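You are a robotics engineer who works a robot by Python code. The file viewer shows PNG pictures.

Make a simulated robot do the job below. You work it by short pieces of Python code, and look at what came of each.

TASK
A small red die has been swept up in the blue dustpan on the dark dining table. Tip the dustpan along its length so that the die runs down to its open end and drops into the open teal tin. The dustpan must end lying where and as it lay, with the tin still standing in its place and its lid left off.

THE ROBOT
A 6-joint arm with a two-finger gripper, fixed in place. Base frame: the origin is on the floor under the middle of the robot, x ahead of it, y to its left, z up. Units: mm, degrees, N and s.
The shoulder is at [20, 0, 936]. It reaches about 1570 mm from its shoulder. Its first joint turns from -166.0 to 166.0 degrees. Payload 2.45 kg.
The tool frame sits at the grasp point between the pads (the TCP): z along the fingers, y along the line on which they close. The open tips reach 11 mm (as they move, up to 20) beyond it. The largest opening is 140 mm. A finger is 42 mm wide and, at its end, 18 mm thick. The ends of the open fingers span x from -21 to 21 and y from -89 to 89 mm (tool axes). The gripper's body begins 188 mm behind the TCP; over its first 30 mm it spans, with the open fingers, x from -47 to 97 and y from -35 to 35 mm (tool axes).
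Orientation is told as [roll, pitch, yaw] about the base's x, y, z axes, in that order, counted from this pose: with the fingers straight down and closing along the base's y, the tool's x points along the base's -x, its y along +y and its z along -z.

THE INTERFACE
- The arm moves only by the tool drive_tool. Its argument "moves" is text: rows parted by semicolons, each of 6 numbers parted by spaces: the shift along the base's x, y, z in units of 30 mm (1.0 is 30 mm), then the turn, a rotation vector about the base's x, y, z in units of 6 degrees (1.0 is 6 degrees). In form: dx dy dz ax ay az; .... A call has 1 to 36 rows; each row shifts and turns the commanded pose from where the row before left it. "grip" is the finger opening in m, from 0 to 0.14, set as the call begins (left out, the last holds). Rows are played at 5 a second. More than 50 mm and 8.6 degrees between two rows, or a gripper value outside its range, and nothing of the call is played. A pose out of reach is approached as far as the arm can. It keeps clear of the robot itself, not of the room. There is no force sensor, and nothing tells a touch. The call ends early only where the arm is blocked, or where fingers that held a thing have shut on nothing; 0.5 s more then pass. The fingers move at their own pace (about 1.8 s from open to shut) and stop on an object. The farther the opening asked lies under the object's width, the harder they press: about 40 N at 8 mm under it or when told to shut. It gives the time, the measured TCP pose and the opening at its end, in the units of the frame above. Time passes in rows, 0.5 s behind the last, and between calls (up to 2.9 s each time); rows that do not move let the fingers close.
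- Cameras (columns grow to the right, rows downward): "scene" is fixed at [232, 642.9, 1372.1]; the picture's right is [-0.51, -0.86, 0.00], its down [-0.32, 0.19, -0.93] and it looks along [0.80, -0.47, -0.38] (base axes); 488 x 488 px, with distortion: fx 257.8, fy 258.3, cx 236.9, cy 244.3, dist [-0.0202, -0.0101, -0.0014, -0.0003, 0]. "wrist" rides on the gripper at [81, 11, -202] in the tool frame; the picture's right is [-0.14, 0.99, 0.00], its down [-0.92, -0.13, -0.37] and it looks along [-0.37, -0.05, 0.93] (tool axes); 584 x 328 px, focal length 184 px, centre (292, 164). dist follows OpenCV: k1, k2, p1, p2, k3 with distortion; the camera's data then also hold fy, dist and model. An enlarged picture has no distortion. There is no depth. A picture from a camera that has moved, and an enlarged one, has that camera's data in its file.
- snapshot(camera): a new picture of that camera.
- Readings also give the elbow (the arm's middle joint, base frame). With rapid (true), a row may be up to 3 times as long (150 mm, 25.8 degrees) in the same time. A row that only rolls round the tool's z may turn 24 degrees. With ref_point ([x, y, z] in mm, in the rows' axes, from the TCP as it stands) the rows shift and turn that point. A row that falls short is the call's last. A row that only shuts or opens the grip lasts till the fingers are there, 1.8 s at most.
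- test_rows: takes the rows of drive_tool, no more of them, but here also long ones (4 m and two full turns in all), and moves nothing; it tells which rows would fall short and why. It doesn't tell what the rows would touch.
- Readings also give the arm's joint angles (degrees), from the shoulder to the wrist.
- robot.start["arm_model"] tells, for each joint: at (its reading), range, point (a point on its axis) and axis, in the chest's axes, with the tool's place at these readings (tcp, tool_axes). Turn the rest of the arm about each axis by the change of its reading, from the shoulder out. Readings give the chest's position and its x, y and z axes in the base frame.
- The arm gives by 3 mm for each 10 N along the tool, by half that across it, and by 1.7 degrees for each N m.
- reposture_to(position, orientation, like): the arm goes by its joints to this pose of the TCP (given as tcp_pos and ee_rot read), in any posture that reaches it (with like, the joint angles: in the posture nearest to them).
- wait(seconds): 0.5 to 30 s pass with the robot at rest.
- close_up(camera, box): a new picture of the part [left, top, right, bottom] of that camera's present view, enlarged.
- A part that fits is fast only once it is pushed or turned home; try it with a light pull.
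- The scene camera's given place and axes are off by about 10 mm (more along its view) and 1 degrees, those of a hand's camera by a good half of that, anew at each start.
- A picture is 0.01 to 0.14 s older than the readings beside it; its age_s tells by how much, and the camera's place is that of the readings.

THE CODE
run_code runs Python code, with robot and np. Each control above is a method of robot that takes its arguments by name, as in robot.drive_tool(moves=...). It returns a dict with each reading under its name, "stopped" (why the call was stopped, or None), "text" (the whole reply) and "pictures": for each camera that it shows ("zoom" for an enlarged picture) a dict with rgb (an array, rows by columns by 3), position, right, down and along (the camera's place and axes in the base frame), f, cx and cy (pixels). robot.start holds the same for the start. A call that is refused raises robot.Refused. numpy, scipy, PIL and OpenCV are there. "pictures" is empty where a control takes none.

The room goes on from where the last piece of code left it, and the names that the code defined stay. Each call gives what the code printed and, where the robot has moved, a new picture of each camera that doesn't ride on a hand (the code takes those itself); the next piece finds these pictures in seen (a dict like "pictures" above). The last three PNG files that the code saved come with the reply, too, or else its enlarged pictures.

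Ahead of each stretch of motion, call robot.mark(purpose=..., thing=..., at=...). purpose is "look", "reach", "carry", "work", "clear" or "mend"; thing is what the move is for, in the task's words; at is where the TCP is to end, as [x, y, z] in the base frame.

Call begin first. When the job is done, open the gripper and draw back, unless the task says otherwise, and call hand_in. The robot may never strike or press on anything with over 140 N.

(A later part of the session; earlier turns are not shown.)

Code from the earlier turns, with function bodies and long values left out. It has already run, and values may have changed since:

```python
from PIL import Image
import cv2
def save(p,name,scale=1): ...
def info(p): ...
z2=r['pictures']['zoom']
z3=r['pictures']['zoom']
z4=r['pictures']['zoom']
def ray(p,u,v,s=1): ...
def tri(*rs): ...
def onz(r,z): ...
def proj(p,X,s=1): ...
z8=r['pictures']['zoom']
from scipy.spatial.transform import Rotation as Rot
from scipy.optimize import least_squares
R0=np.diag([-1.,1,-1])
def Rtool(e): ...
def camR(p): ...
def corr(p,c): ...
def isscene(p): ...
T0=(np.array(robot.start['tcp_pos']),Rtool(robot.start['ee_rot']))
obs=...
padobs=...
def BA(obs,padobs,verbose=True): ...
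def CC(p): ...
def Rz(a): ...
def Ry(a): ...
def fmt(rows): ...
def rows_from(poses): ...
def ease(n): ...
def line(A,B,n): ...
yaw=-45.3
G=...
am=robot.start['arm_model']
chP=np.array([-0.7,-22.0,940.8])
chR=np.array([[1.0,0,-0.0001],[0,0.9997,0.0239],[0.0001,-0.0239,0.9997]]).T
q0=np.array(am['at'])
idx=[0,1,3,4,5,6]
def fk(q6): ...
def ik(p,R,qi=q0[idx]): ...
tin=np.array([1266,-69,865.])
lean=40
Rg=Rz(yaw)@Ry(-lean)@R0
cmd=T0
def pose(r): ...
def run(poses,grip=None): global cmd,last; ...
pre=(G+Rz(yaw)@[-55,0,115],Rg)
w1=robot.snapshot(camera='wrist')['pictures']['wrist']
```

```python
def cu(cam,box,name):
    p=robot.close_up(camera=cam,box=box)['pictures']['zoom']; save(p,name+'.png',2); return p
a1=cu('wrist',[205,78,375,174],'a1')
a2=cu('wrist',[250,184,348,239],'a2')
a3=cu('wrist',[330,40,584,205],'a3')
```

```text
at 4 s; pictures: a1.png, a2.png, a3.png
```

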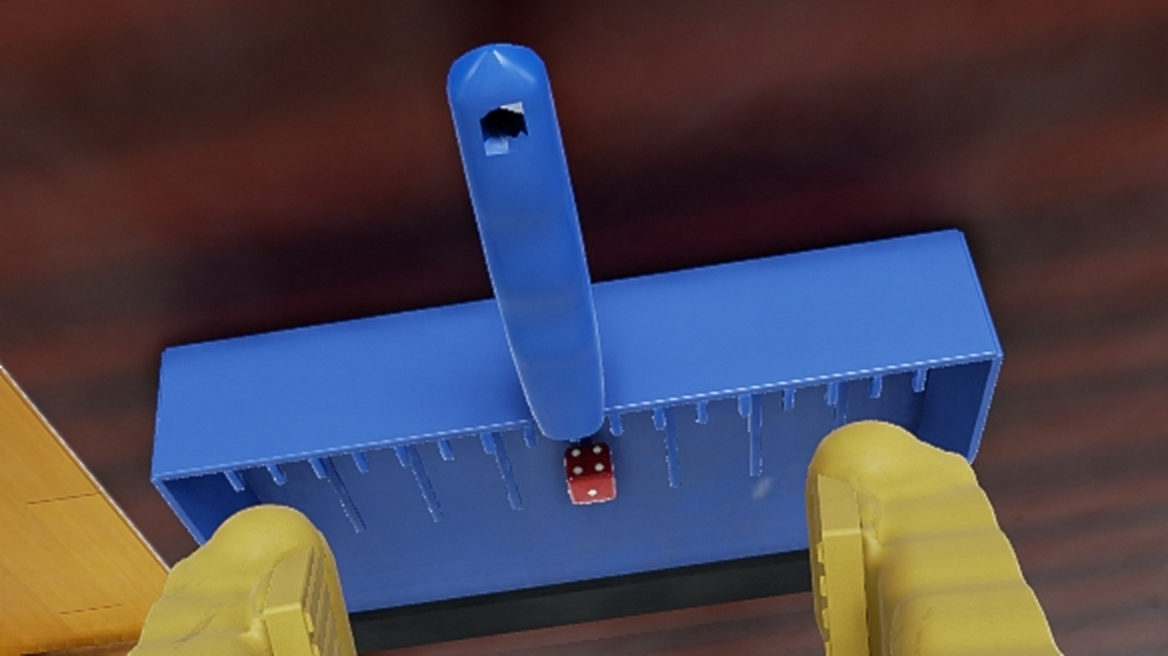

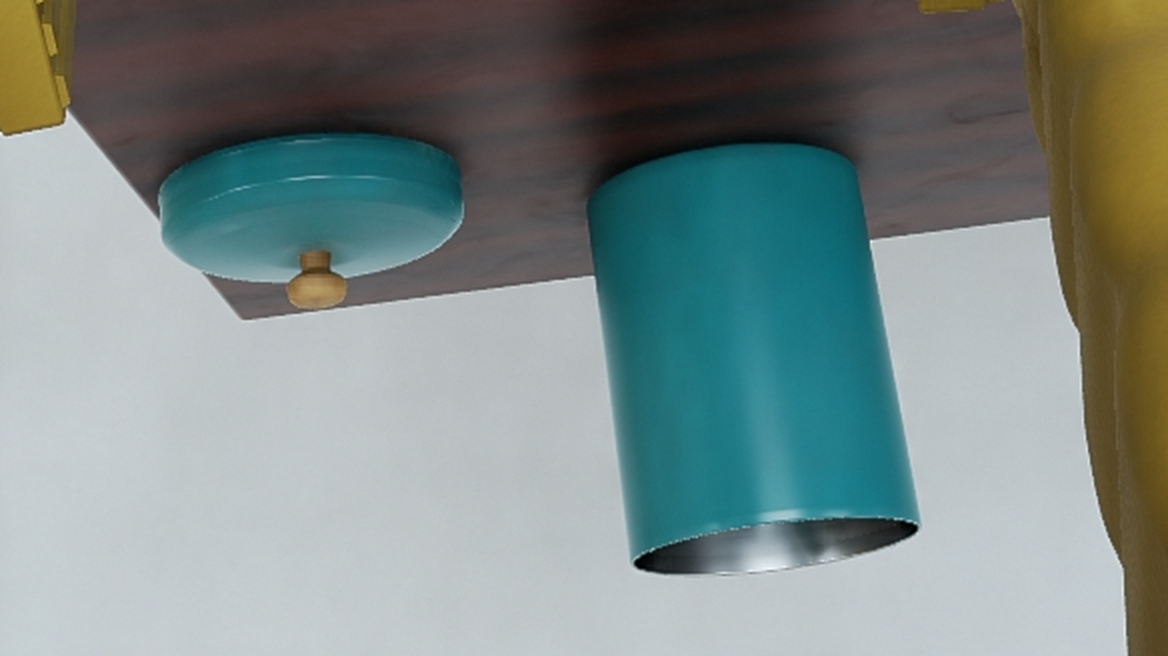

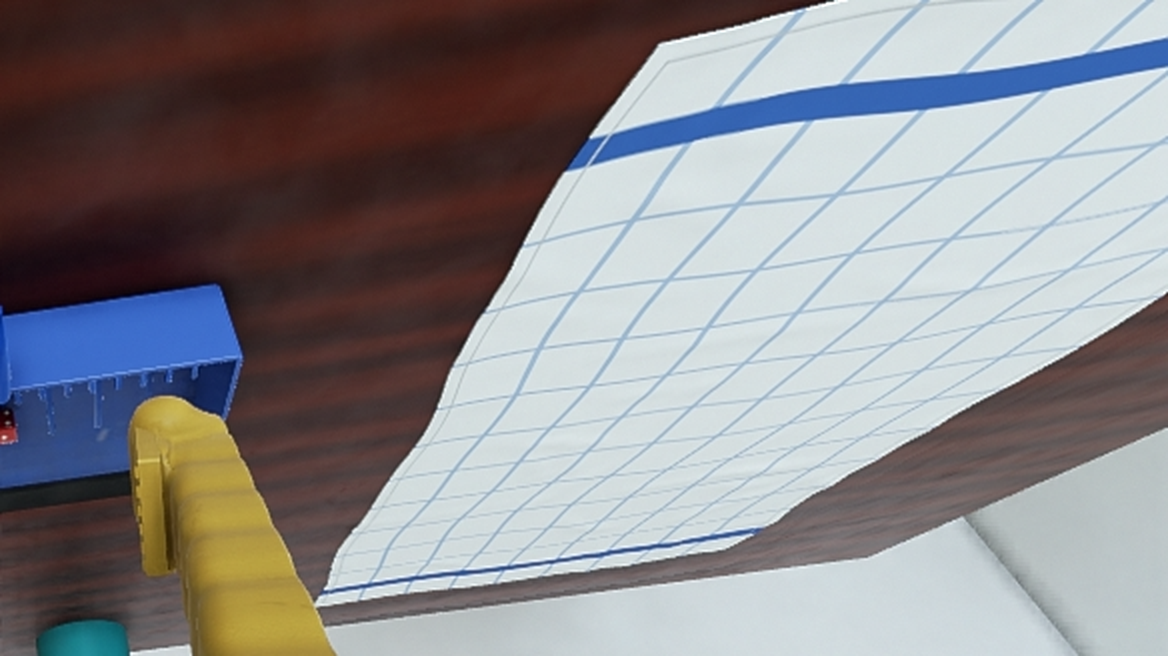

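```python
a4=cu('wrist',[85,0,183,55],'a4')
a5=cu('wrist',[240,110,338,165],'a5')
a6=cu('scene',[180,285,265,370],'a6')
```

```text
at 4 s; pictures: a4.png, a5.png, a6.png
```

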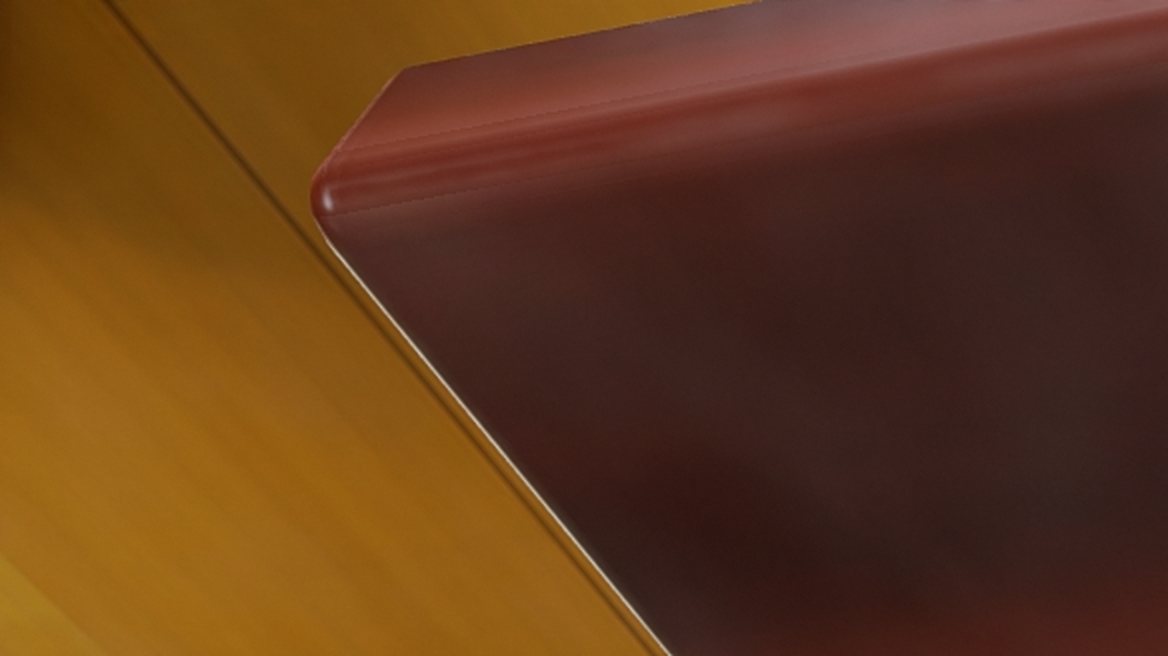

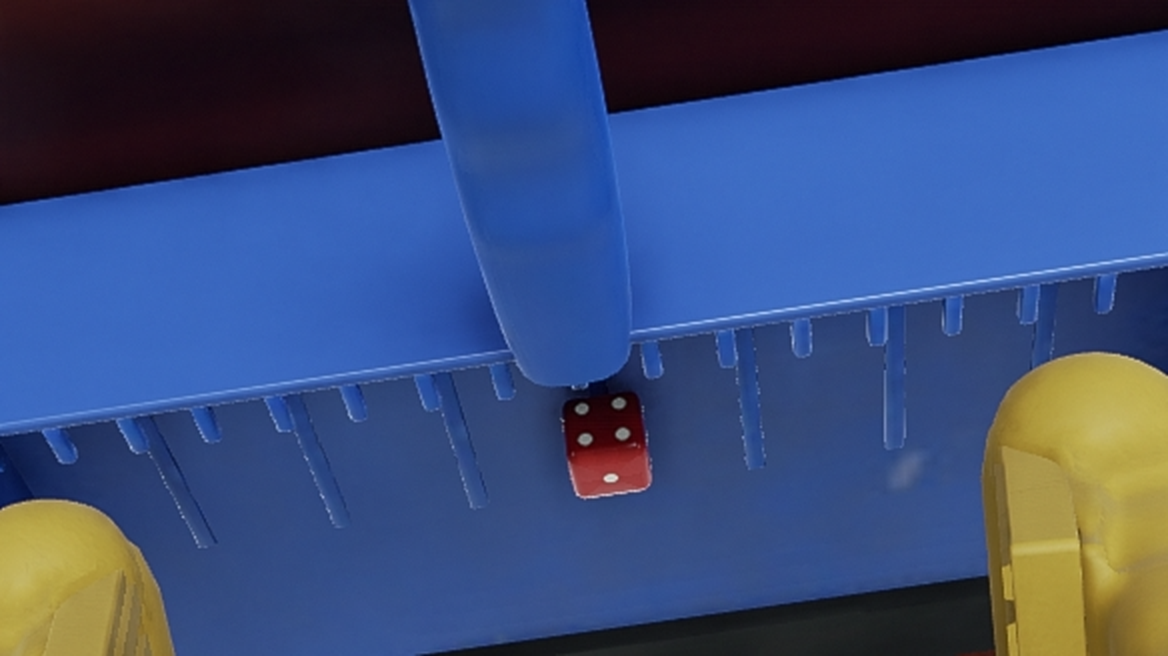

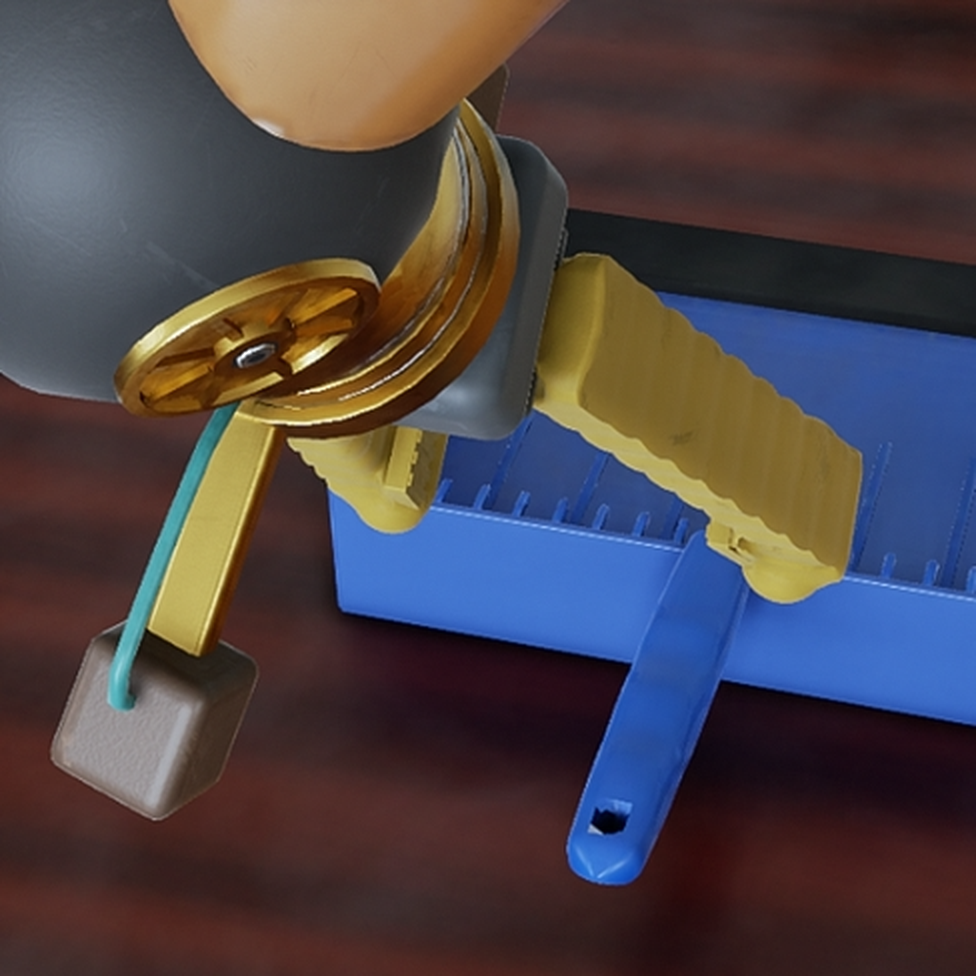

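```python
obs=[o for o in obs if o[0]!='lipR']
obs+=[('hole',a1,(503,128)),('die',a5,(610,478)),('topL',a1,(1000,355)),('topR',a1,(153,479)),('botL',a1,(961,230)),('botR',a1,(163,349)),
('c1',a3,(659,43)),('c4',a3,(578,155)),('c3',a3,(758,531)),('tc',a4,(326,198)),
('tfl',a3,(870,557)),('tfl',z8,(431,167)),('knob',a2,(317,289)),('knob',z4,(645,598)),
('rim',a2,(776,546)),('rim',z4,(311,289)),
('p1',a5,(585,439)),('p1',z2,(516,414)),('p2',a5,(622,434)),('p2',z2,(494,411)),
('r1',a5,(207,546)),('r1',z2,(798,411)),('r1',z3,(384,290)),('r2',a5,(341,526)),('r2',z2,(706,396)),('r2',z3,(433,320)),
('r3',a5,(479,507)),('r3',z2,(616,381)),('r3',z3,(483,350)),('r5',a5,(757,467)),('r5',z2,(442,354)),('r5',z3,(586,407)),('r6',a5,(895,447)),('r6',z2,(357,341)),('r6',z3,(631,437))]
cs,cw,zt,X=BA(obs,padobs)
```

```text
cs [-8.82 -1.29  2.78 -0.76 -1.08  1.24] cw [2.73 0.21 9.39 0.59 0.41 0.41] zt 711.3 2.1 pad [ 15.96  63.43 -27.05] cost 13.742539245810924
botL [914.8 392.5 712.5] [2.2 2.  2.2] [0.7, 2.3, 1.5]
botR [741.9 219.7 712.1] [1.1 1.8 2. ] [0.5, 1.1, 0.2]
c1 [957.2 570.9 713.3] [3.1 2.1 2.6] [1.2, 1.3, 0.4]
c2 [1441.1  132.6  713.4] [6.3 4.8 2.8] [1.2, 0.8]
c3 [1716.1  496.5  713.3] [8.7 4.3 2.6] [0.7, 2.0, 1.1]
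c4 [989.3 534.2 713.1] [3.3 2.2 2.6] [0.2, 0.3, 0.3]
die [886.  248.2 732.8] [1.6 2.2 2. ] [0.9, 0.7, 0.3]
hole [748.4 386.7 772.5] [1.6 1.6 2.6] [0.1, 1.3, 0.6]
knob [1091.5 -114.6  751.5] [3.  4.2 1.9] [0.3, 0.3]
p1 [877.3 251.7 728.4] [2.1 2.6 2.5] [0.1, 0.1]
p2 [882.6 257.  728.5] [2.2 2.6 2.5] [0.3, 0.5]
r1 [840.6 165.9 718. ] [1.3 2.3 2. ] [0.5, 2.7, 3.2]
r2 [861.8 186.8 717.8] [1.3 2.2 1.9] [0.5, 0.4, 0.7]
r3 [883.8 207.6 717.6] [1.5 2.3 2. ] [0.5, 1.2, 0.8]
r5 [925.5 251.4 718.4] [1.9 2.3 2.1] [0.5, 1.3, 1.3]
r6 [948.6 270.9 716.6] [2.2 2.4 2.3] [0.1, 1.2, 1.6]
rim [1246.   -56.3  847. ] [4.1 4.3 1.6] [0.5, 0.6]
rubL [1036.8  268.1  714.2] [4.7 3.  4.2] [0.5, 0.7]
rubR [865.1 102.  717.4] [3.5 3.6 4.3] [0.4, 0.6]
tc [560.9 331.7 709. ] [1.3 1.1 2.2] [0.4, 1.8, 0.2]
tfl [2010.4  563.1  710.9] [19.7  5.2  6.1] [0.1, 0.1]
topL [914.7 392.  760.6] [2.  1.9 2. ] [0.8, 1.0, 0.4]
topR [742.2 220.4 760.8] [1.  1.7 1.9] [0.4, 0.2, 0.5]
pad res [ 0.7 -0.  -0.4 -0.5 -0.5  0.4 -1.   0.3  1.1 -1.4 -0.3 -0.3 -0.   1.7]
at 4 s; pictures: none, as the robot has not moved
```

```python
O=(X['topL']+X['topR'])/2; O[2]=zt
wv=(X['topL']-X['topR']+X['botL']-X['botR']); yaw=np.degrees(np.arctan2(wv[1],wv[0]))-90; print(O,yaw)
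def topan(P): return Rz(yaw).T@(P-O)
def frompan(p): return O+Rz(yaw)@np.array(p,float)
for k in ['hole','die','rubL','rubR','r3','rim','topL']: print(k,topan(X[k]))
print('lip',[topan(onz(ray(CC(p),*uv,2),zt+1)) for p,uv in [(z3,(617,613)),(z3,(231,400)),(z2,(921,237)),(z2,(600,192)),(a1,(600,621))]])
print('handle edges a1',[topan(onz(ray(CC(p),*uv,2),z)) for p,uv,z in [(a1,(455,128),767),(a1,(557,118),767),(a1,(494,295),761),(a1,(592,283),761)]])
def overlay(p,curves,name,crop=None,col=(255,255,0)):
    im=np.array(Image.fromarray(p['rgb']).resize((p['rgb'].shape[1]*2,p['rgb'].shape[0]*2),Image.LANCZOS)); q=CC(p)
    for c in curves:
        uv=proj(q,np.array(c),2); cv2.polylines(im,[np.round(uv*16).astype(np.int32)],False,col,1,cv2.LINE_AA,4)
    im=Image.fromarray(im)
    if crop: im=im.crop(crop); im=im.resize((im.width*2,im.height*2),Image.LANCZOS)
    im.save(name)
cur=[]
for x,zc in [(0,45),(-57,50),(-113,55)]:
    cur.append([frompan([x,y,zc+z]) for y,z in [(-13,-7),(13,-7),(13,7),(-13,7),(-13,-7)]])
overlay(z2,cur,'o1.png',(250,430,560,850)); overlay(z3,cur,'o2.png',(580,50,880,330)); overlay(a1,cur,'o3.png',(400,20,700,520))
```

```text
[828.5 306.2 711.3] -45.08221082401675
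hole [-113.6    0.1   61.3]
die [81.7 -0.2 21.5]
rubL [174.  120.7   2.9]
rubR [ 170.4 -118.2    6.1]
r3 [108.8 -30.4   6.3]
rim [551.4  39.7 135.7]
topL [  0.1 121.7  49.3]
lip [array([215.2, 121.4,   1. ]), array([ 215.2, -116.7,    1. ]), array([ 216.7, -121.4,    1. ]), array([216.7,  -3.3,   1. ]), array([218.1, -10.1,   1. ])]
handle edges a1 [array([-110.9,  -10.1,   55.7]), array([-109.4,   10.9,   55.7]), array([-54.3, -12. ,  49.7]), array([-53.3,  12.4,  49.7])]
at 4 s; pictures: o1.png, o2.png, o3.png
```

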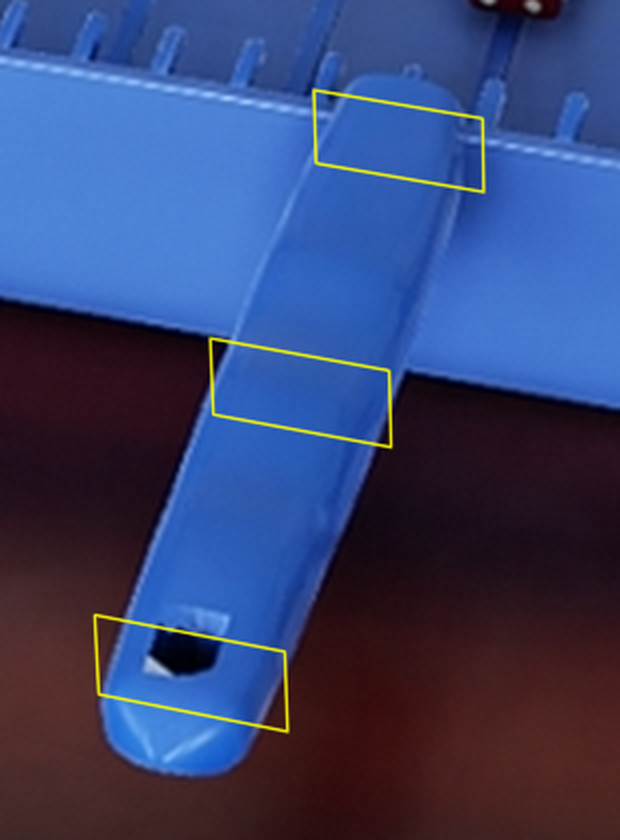

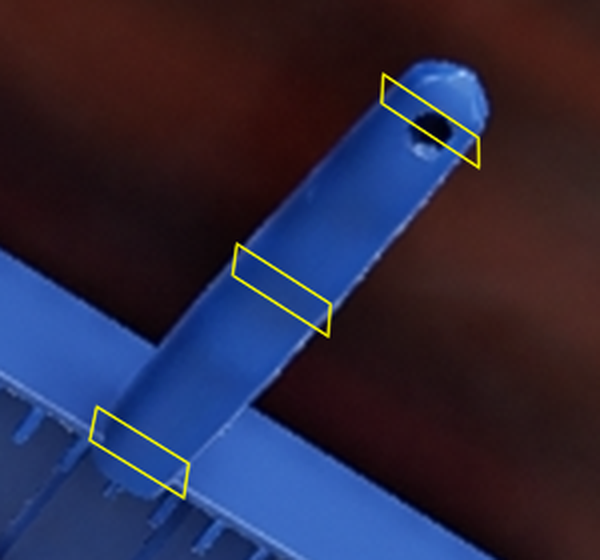

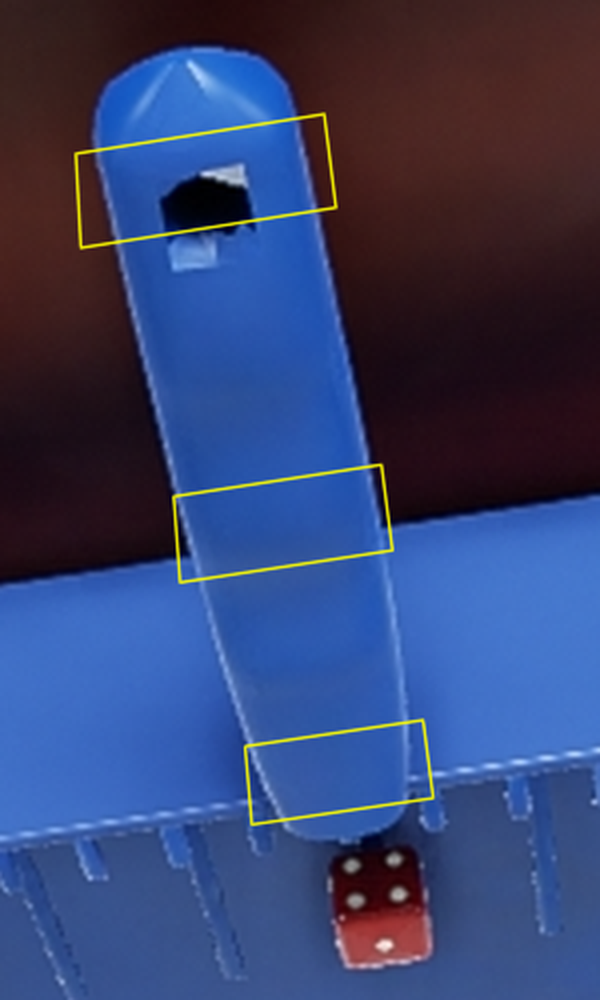

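```python
gp=np.array([-48,0,47.]); G=frompan(gp); tin=X['rim'].copy(); lipP=np.array([216,0,0.])
def panpose(lipW,h,tilt,lean):
    Rp=Rz(h)@Ry(tilt); return (lipW-Rp@(lipP-gp),Rp@Ry(-lean)@R0)
for ln in (40,45):
  for h in (-45,-35):
    Rg=Rz(yaw)@Ry(-ln)@R0
    L=tin+Rz(h)@[-22,0,12]
    P=[cmd,(G,Rg),(G+[0,0,170],Rg)]+[panpose(L,h,t,ln) for t in (0,30,40,44,48,52)]
    print(ln,h,robot.test_rows(moves=fmt(rows_from(P)))['text'])
```

```text
40 -45 would fall short: row 8 (row 8: joint 5 at its end (1 is at the shoulder); short by 5.0 mm and 1.0 degrees; no clear posture reaches the last pose from here; it does with the tool turned by [21.0, -21.0, -6.0] degrees about the base axes)
40 -35 every row is in reach
45 -45 every row is in reach
45 -35 every row is in reach
at 4 s; pictures: scene
```

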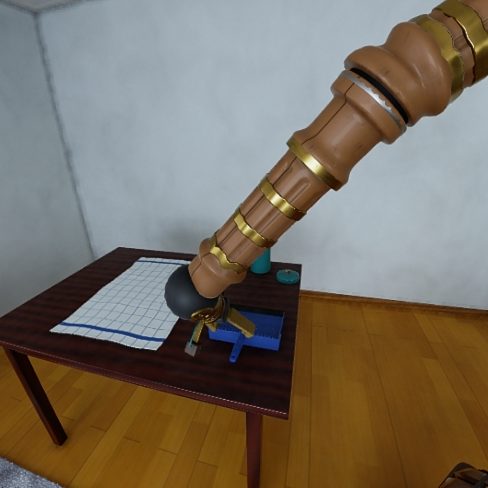

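```python
Rg=Rz(yaw)@Ry(-lean)@R0
robot.mark(purpose='reach',thing='blue dustpan',at=G.tolist())
T2=run(line(cmd,(G,Rg),9),grip=0.05)
w2=robot.snapshot(camera='wrist')['pictures']['wrist']; save(w2,'w2.png',2)
b1=cu('wrist',[170,110,410,245],'b1')
b2=cu('scene',[195,300,280,385],'b2')
```

```text
t: 6.4
tcp_pos: [794.3, 341.4, 756.4]
ee_rot: [-0.5, -40.0, -45.1]
finger_gap: 49.8
joint angles: [-39.1, 40.8, 0.0, 108.8, -62.3, 47.7, 134.9]
elbow: [403.2, 309.8, 1435.1]
joints allow a turn about the tool's z of: [30.0, -300.0]
chest position: [-0.7, -22.0, 940.8]
chest axes: [[1.0, 0.0, -0.0001], [0.0, 0.9997, 0.0238], [0.0001, -0.0238, 0.9997]]
err [-0.3  1.2 -1.9] [-0.3  0.3 -0.3]
at 6 s; pictures: scene, w2.png, b1.png, b2.png
```

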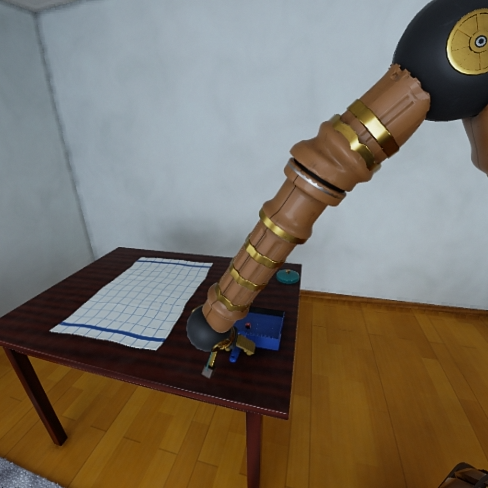

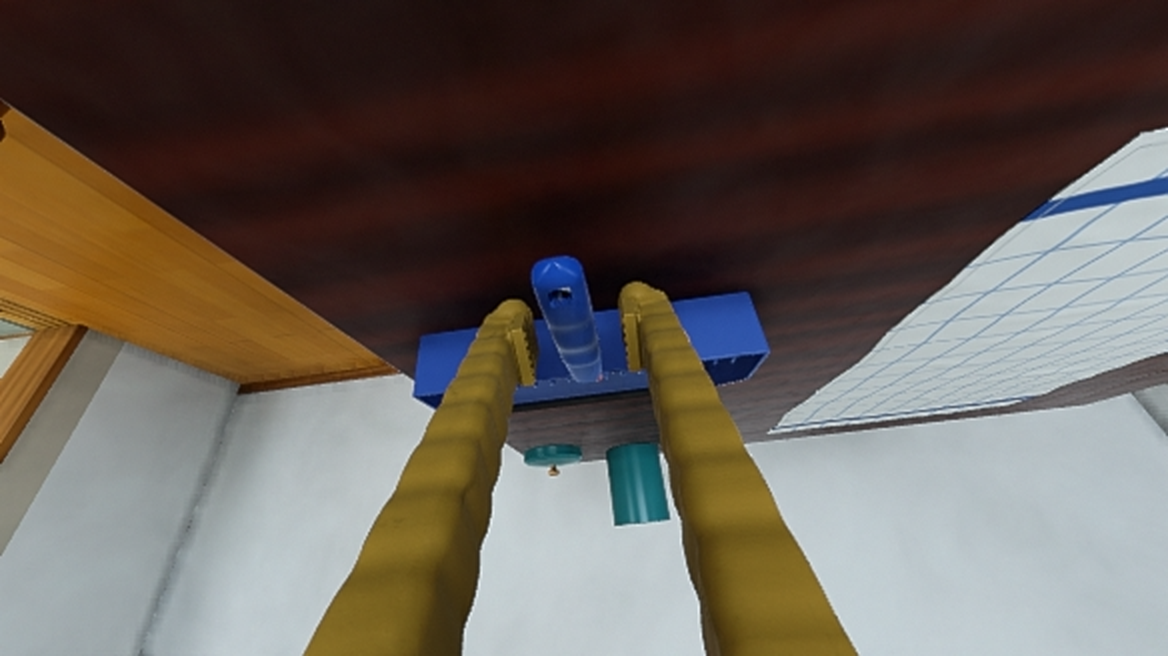

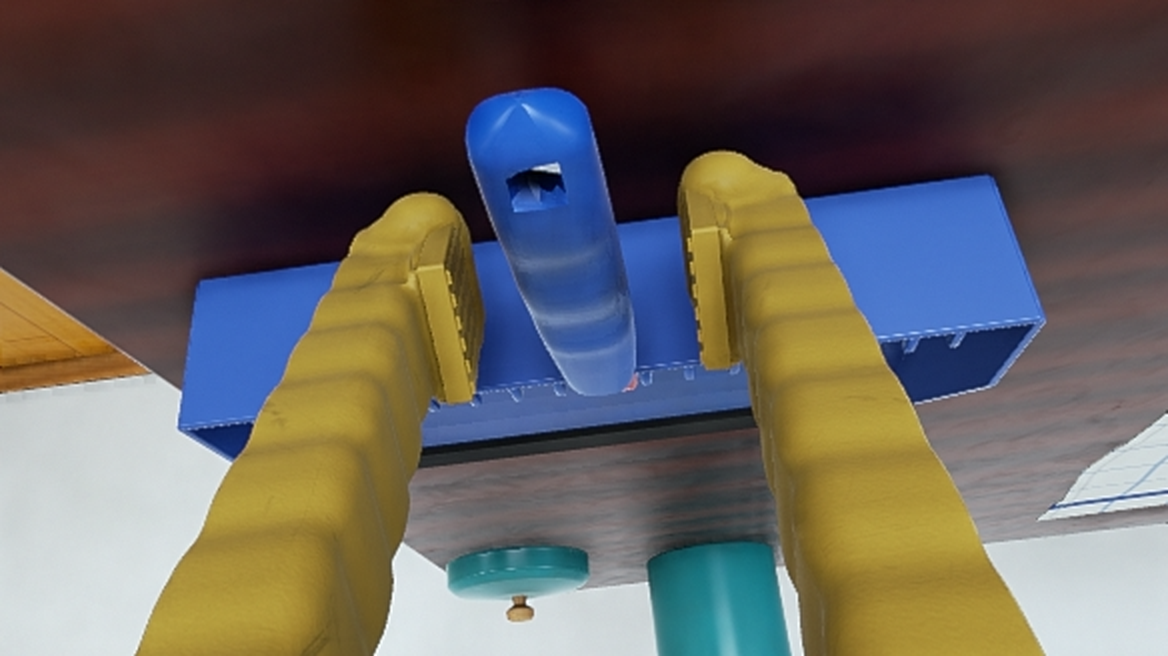

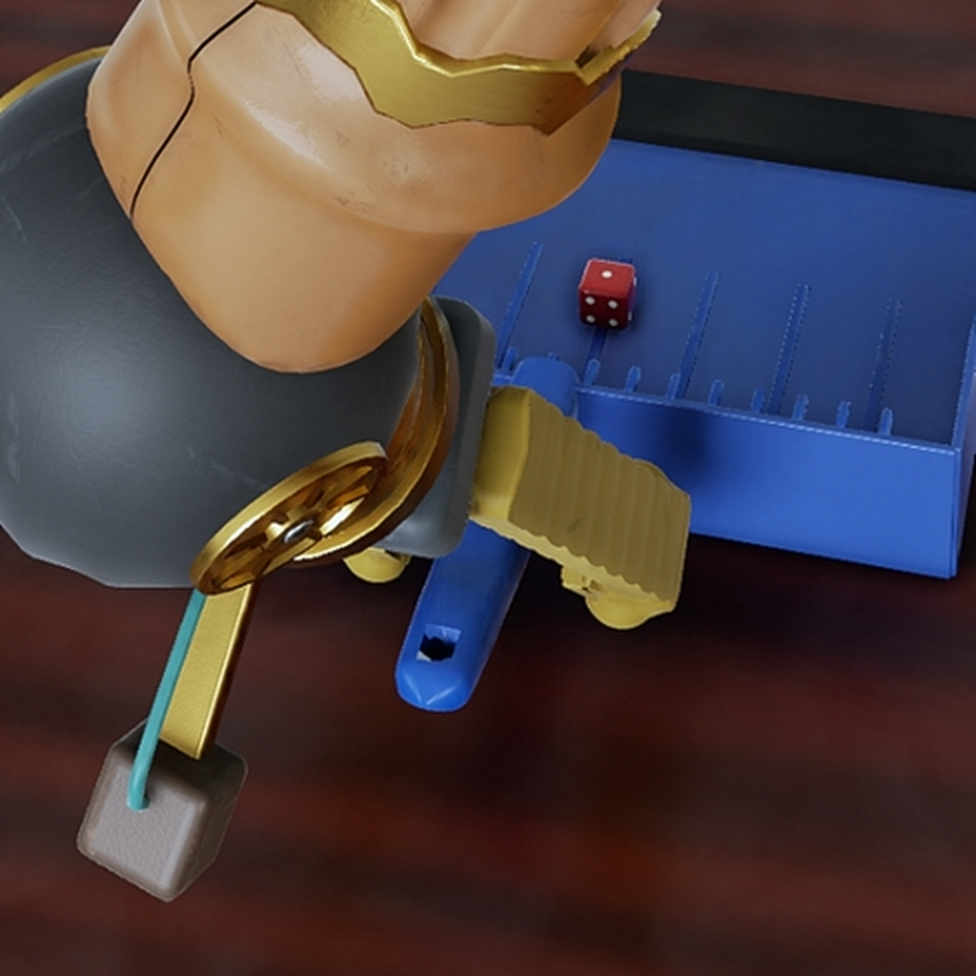

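```python
obs+=[('hole',b1,(537,188)),('topL',b1,(1043,320)),('topR',b1,(179,429)),('botL',b1,(992,175)),('botR',b1,(198,281)),('knob',b1,(520,614)),('c2',b1,(1038,520)),('c1',w2,(1141,132)),('rim',w2,(642,521.5))]
cs,cw,zt,X=BA(obs,padobs)
O=(X['topL']+X['topR'])/2; O[2]=zt
wv=(X['topL']-X['topR']+X['botL']-X['botR']); yaw2=np.degrees(np.arctan2(wv[1],wv[0]))-90
print(O,yaw2,'tcp in pan',topan(T2[0]),'hole',topan(X['hole']))
q=CC(b1)
for uv,sx in [((443,266),1),((472,400),-1),((692,230),1),((705,369),-1)]:
    o,d=ray(q,*uv,2); o=T2[1].T@(o-T2[0]); d=T2[1].T@d; P=o+d*(sx*16-o[0])/d[0]; print(P,topan(T2[0]+T2[1]@P))
```

```text
cs [-9.83  3.19  9.66 -0.58 -0.85  1.36] cw [ 3.77 -1.61 14.69  0.31  0.12  0.51] zt 710.7 1.6 pad [ 15.74  62.68 -23.94] cost 24.100033884779222
botL [915.4 388.8 712.4] [1.7 1.5 1.7] [1.3, 2.2, 1.1, 2.5]
botR [743.  218.  711.9] [0.8 1.4 1.6] [1.2, 1.3, 1.7, 2.1]
c1 [959.2 565.5 711.8] [2.1 1.7 1.7] [0.5, 1.9, 1.1, 1.0]
c2 [1441.4  126.8  714.1] [4.8 3.6 2. ] [0.0, 0.5, 1.4]
c3 [1718.9  487.7  712.4] [7.4 3.5 2.3] [0.9, 4.1, 2.2]
c4 [990.1 529.  712.5] [2.9 1.7 2.3] [0.9, 0.6, 0.9]
die [887.  245.2 731.6] [1.4 1.8 1.7] [0.8, 0.8, 0.4]
hole [750.  384.4 771.8] [1.3 1.3 1.9] [1.2, 0.6, 2.2, 1.1]
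knob [1086.8 -113.9  753.4] [2.4 3.4 1.4] [1.0, 0.4, 1.7]
p1 [878.5 248.6 727.3] [1.9 2.3 2.2] [0.2, 0.3]
p2 [883.7 253.8 727.3] [2.  2.3 2.3] [0.2, 0.3]
r1 [841.5 163.4 717.1] [1.1 2.  1.7] [0.4, 2.4, 3.1]
r2 [862.7 184.1 716.9] [1.2 1.8 1.6] [0.7, 0.4, 1.1]
r3 [884.6 204.7 716.6] [1.4 1.9 1.7] [0.8, 1.3, 0.8]
r5 [926.4 248.1 717.5] [1.7 1.9 1.9] [0.5, 1.4, 1.0]
r6 [949.5 267.4 715.7] [1.9 2.  2. ] [0.5, 1.4, 1.0]
rim [1242.1  -58.3  847.3] [3.5 3.6 1.3] [0.6, 0.5, 1.0]
rubL [1037.6  264.2  713.5] [4.5 2.6 4.1] [0.1, 0.1]
rubR [867.5  98.2 714.5] [3.5 3.3 4.2] [0.3, 0.5]
tc [564.1 329.9 707. ] [1.  0.9 1.9] [1.2, 3.3, 0.7]
tfl [2019.6  552.3  708.2] [19.2  4.2  5.5] [0.1, 0.1]
topL [915.2 388.3 759.9] [1.6 1.5 1.5] [0.4, 0.9, 2.0, 2.3]
topR [743.3 218.8 760.1] [0.8 1.3 1.5] [0.1, 0.7, 1.5, 1.3]
pad res [ 0.3 -0.1 -0.4 -1.1  0.5  0.5 -1.3  0.7  1.5 -1.9 -0.2 -1.   0.5  0.8]
[829.2 303.5 710.7] -45.330232613970644 tcp in pan [-51.5   2.   45.7] hole [-113.2    1.    61. ]
[ 16.  -25.8 -23.2] [-78.8 -23.5  53.3]
[-16.  -26.5 -20.9] [-52.8 -24.3  72.1]
[ 16.   24.1 -22.4] [-78.   26.3  52.4]
[-16.   23.6 -20.7] [-52.4  25.8  71.7]
at 6 s; pictures: none, as the robot has not moved
```

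```python
Gcmd=cmd
T3=run([cmd,cmd],grip=0.013)
c1=cu('wrist',[170,110,410,245],'c1')
c2=cu('scene',[203,290,289,376],'c2')
```

```text
t: 8.3
tcp_pos: [794.4, 341.7, 756.9]
ee_rot: [-0.4, -40.0, -45.3]
finger_gap: 22.0
joint angles: [-39.1, 40.7, 0.0, 108.8, -62.3, 47.7, 134.9]
elbow: [403.2, 309.8, 1435.1]
joints allow a turn about the tool's z of: [30.0, -300.0]
chest position: [-0.7, -22.0, 940.8]
chest axes: [[1.0, 0.0, -0.0001], [0.0, 0.9997, 0.0238], [0.0001, -0.0238, 0.9997]]
err [-0.2  1.5 -1.4] [-0.2  0.2 -0.5]
at 8 s; pictures: scene, c1.png, c2.png
```

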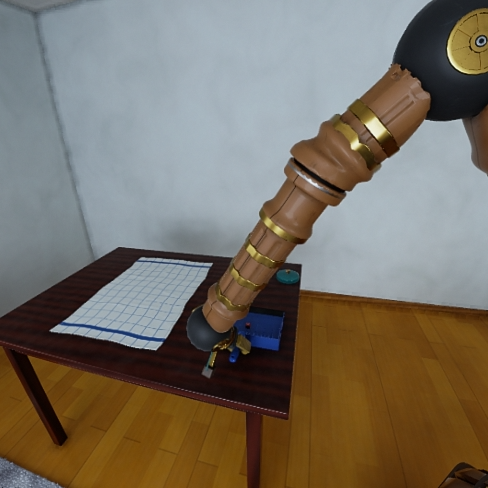

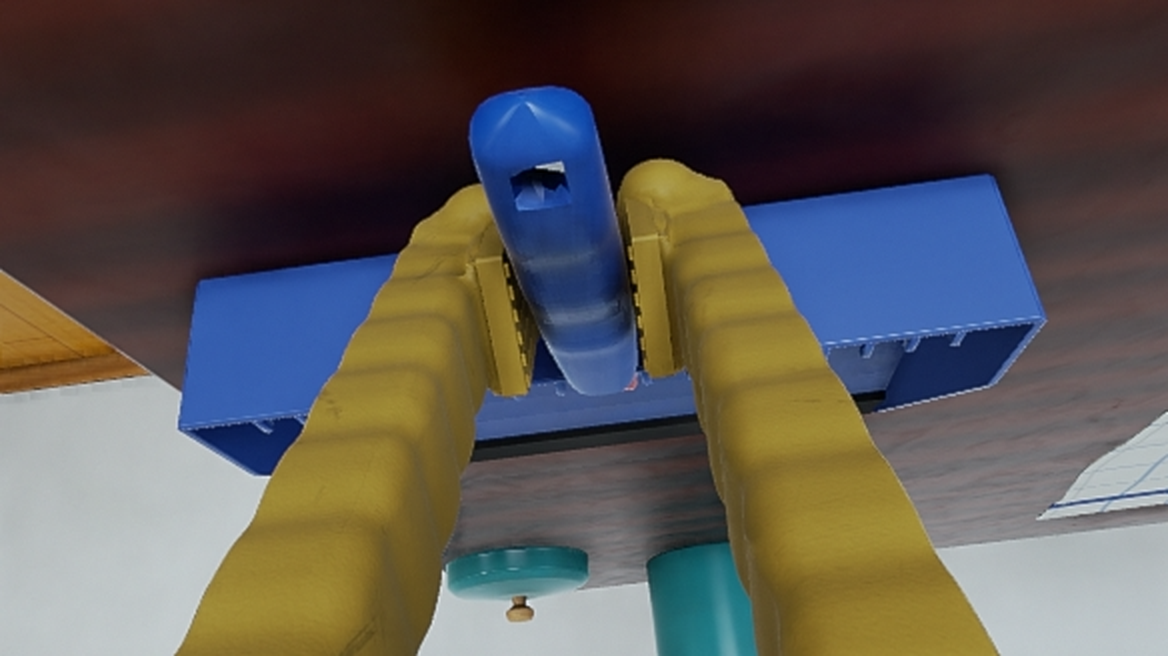

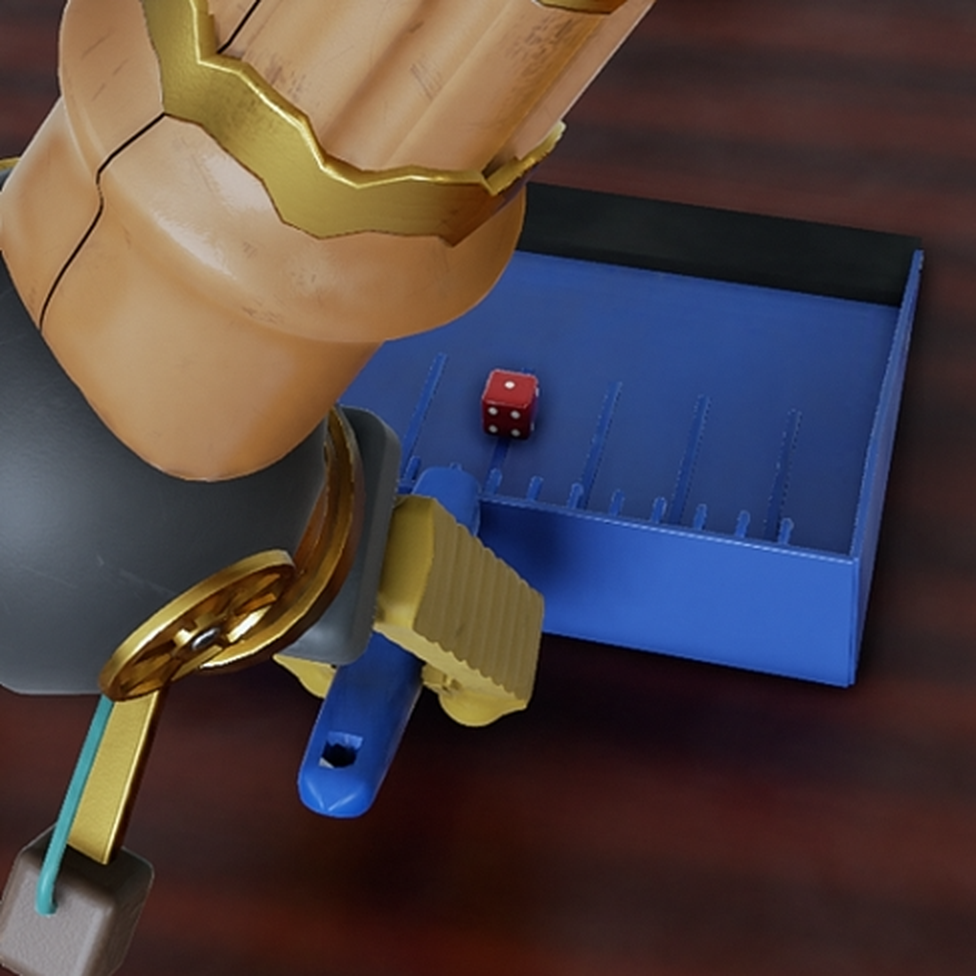

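```python
def bez(A,ctrl,B,n):
    pts=[A[0]]+[np.array(c,float) for c in ctrl]+[B[0]]
    rv=Rot.from_matrix(B[1]@A[1].T).as_rotvec(); out=[]
    for s in ease(n):
        p=list(pts)
        while len(p)>1: p=[a*(1-s)+b*s for a,b in zip(p[:-1],p[1:])]
        out.append((p[0],s))
    return out,rv
tin=X['rim'].copy(); h=-41
A=cmd; B=panpose(tin+Rz(h)@[-150,0,28],h,0,lean)
pp,rv=bez(A,[A[0]+[0,0,130],B[0]+Rz(h)@[-110,0,0]],B,22)
def sm(x): x=np.clip(x,0,1); return x*x*(3-2*x)
poses=[(p,Rot.from_rotvec(rv*sm((s-.1)/.9)).as_matrix()@A[1]) for p,s in pp]
print(robot.test_rows(moves=fmt(rows_from(poses)))['text'])
robot.mark(purpose='carry',thing='blue dustpan',at=B[0].tolist())
T4=run(poses)
d1=cu('wrist',[170,110,410,245],'d1')
d2=cu('wrist',[250,175,348,230],'d2')
d3=cu('scene',[195,215,315,335],'d3')
```

```text
every row is in reach
t: 13.1
tcp_pos: [928.8, 212.9, 920.7]
ee_rot: [-0.5, -40.1, -40.9]
finger_gap: 22.0
joint angles: [-26.6, 32.4, 0.0, 101.8, -58.3, 46.1, 109.6]
elbow: [391.8, 187.9, 1502.9]
joints allow a turn about the tool's z of: [60.0, -280.0]
chest position: [-0.7, -22.0, 940.8]
chest axes: [[1.0, 0.0, -0.0001], [0.0, 0.9997, 0.0239], [0.0001, -0.0239, 0.9997]]
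err [-0.8 -0.4 -1.6] [-0.4  0.2 -0.2]
at 13 s; pictures: scene, d1.png, d2.png, d3.png
```

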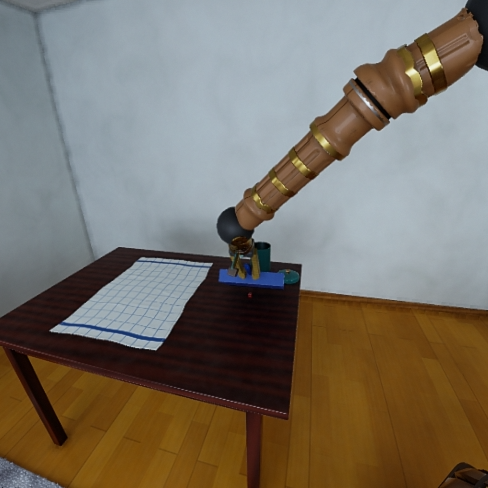

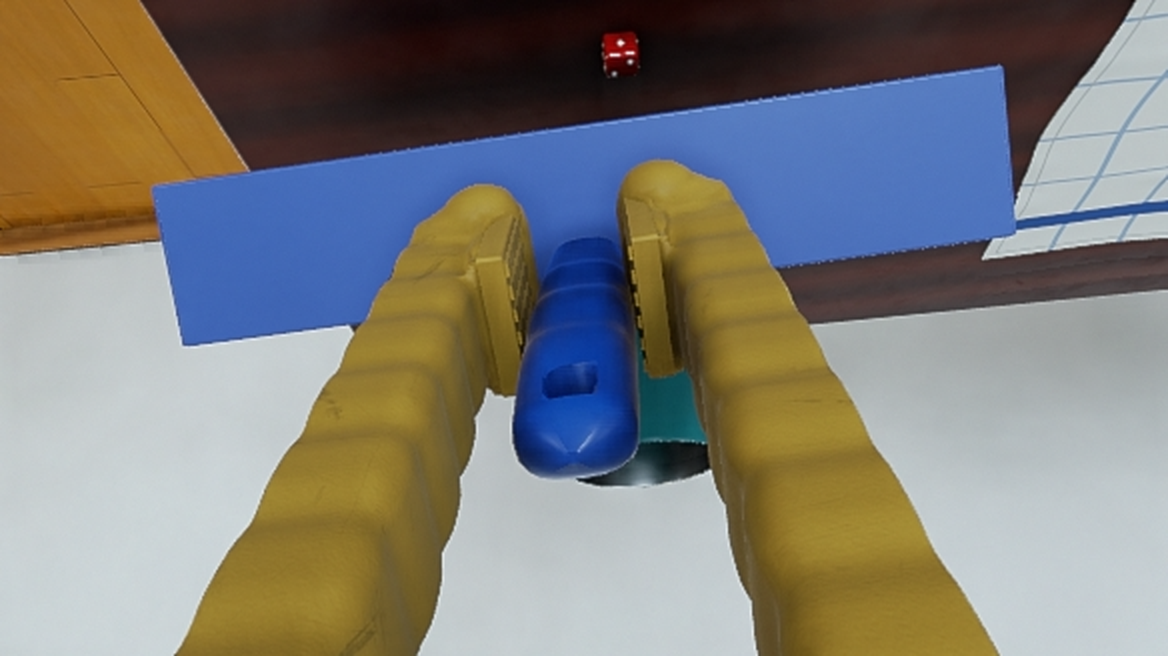

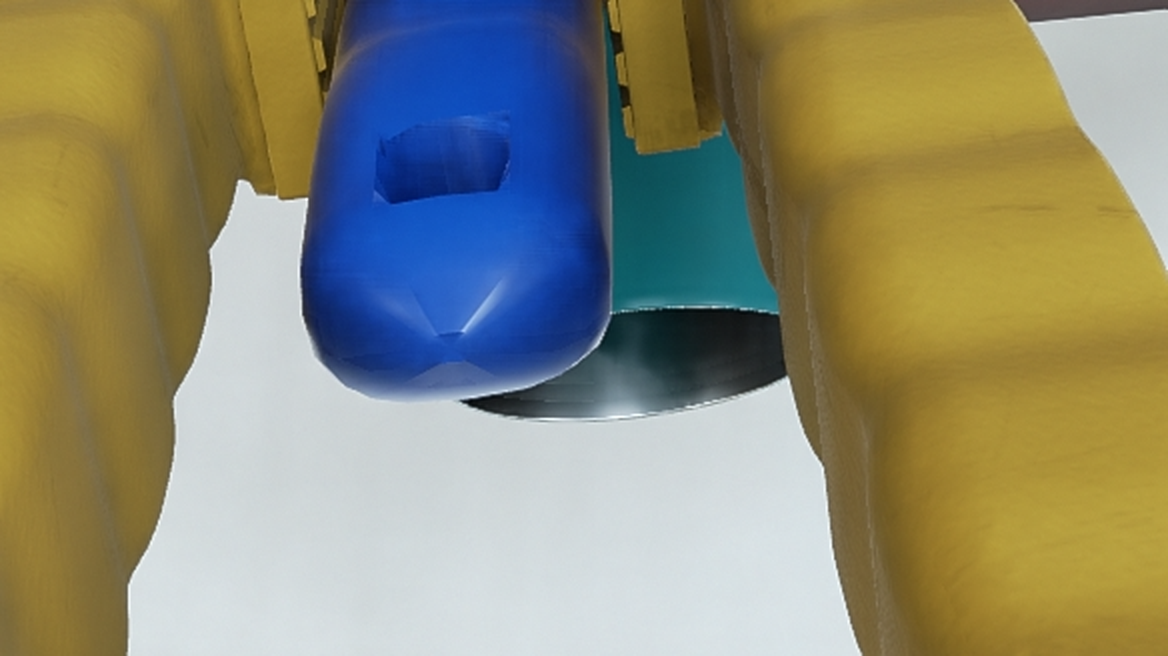

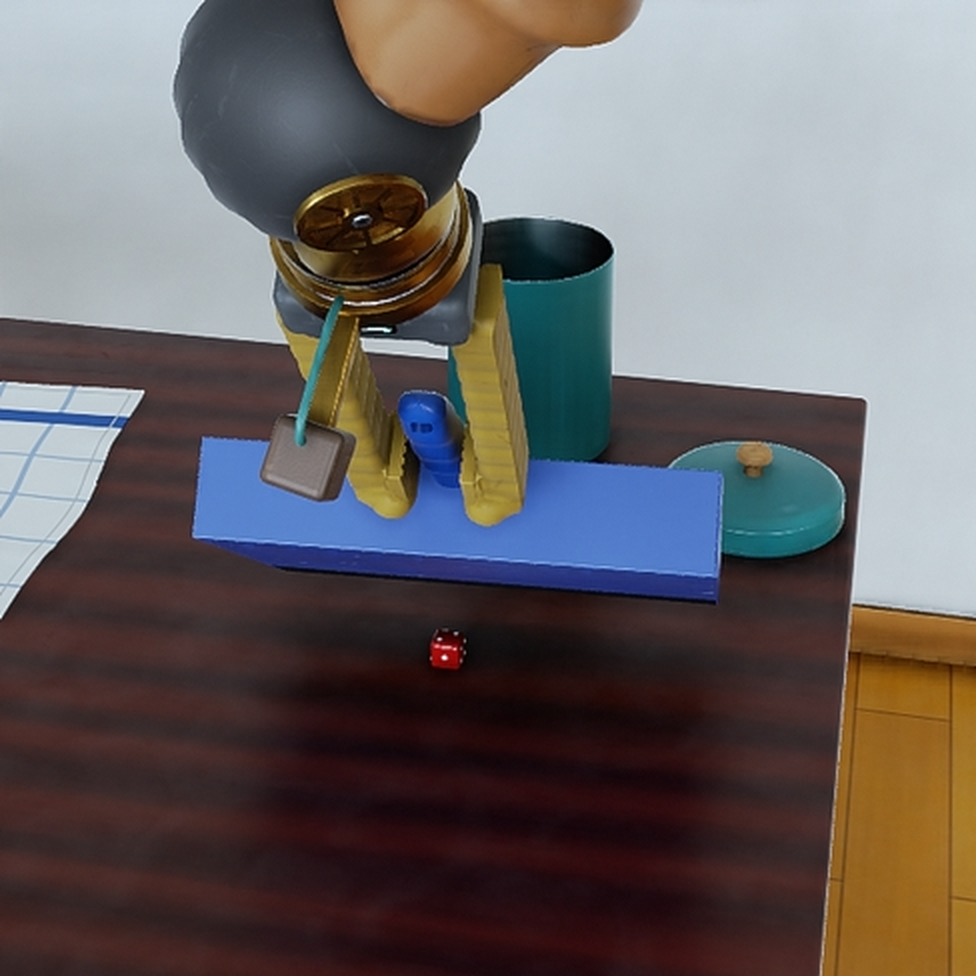

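```python
e1=cu('wrist',[170,110,410,245],'e1')
e2=cu('scene',[212,250,294,332],'e2')
e3=cu('wrist',[250,95,348,150],'e3')
print('die',tri(ray(CC(d1),620,54,2),ray(CC(d3),448,649,2)), onz(ray(CC(d1),620,54,2),zt+8), onz(ray(CC(d3),448,649,2),zt+8))
mod={k:topan(X[k]) for k in ['topL','topR','botL','botR','hole']}
def fitpan(ob,x0):
    def f(x):
        R=Rot.from_euler('xyz',x[3:],degrees=True).as_matrix()
        return np.concatenate([proj(CC(p),x[:3]+R@mod[k],2)-uv for k,p,uv in ob])
    s=least_squares(f,x0); return s.x,s.fun
mod['lipR']=np.array([216,-120,0.]); mod['lipL']=np.array([216,120,0.])
x,e=fitpan([('botR',d1,(153,186)),('topR',d1,(183,346)),('botL',d1,(1002,66)),('topL',d1,(1015,233)),('botL',d3,(193,537)),('topL',d3,(202,437)),('botR',d3,(720,578)),('topR',d3,(722,473)),('lipR',d3,(717,604))],np.r_[930,210,850,0,30,-41])
print(x,e); Rp=Rot.from_euler('xyz',x[3:],degrees=True).as_matrix()
print('lip',x[:3]+Rp@lipP,topan(x[:3]+Rp@lipP),'tcp in pan',Rp.T@(T4[0]-x[:3]),'was',topan(T3[0]))
print('die in home frame',topan(onz(ray(CC(d3),448,649,2),zt+8)))
```

```text
die (array([1061.8,  122.5,  714.5]), [0.1, 0.1]) [1058.1  125.6  718.7] [1056.4  126.1  718.7]
[944.4 198.5 858.   -0.2  35.3 -41.4] [-4.2 -3.3 -0.3 -0.4 -3.2 -2.5 -3.6  0.3 -0.4 -2.2  1.7 -2.1 -6.8 -2.9
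 -5.3 -4.9 -5.6 -0.8]
lip [1076.5   81.9  733. ] [331.6  18.6  22.3] tcp in pan [-53.6   0.3  38.9] was [-51.6   2.3  46.2]
die in home frame [286.1  35.6   8. ]
at 13 s; pictures: e1.png, e2.png, e3.png
```

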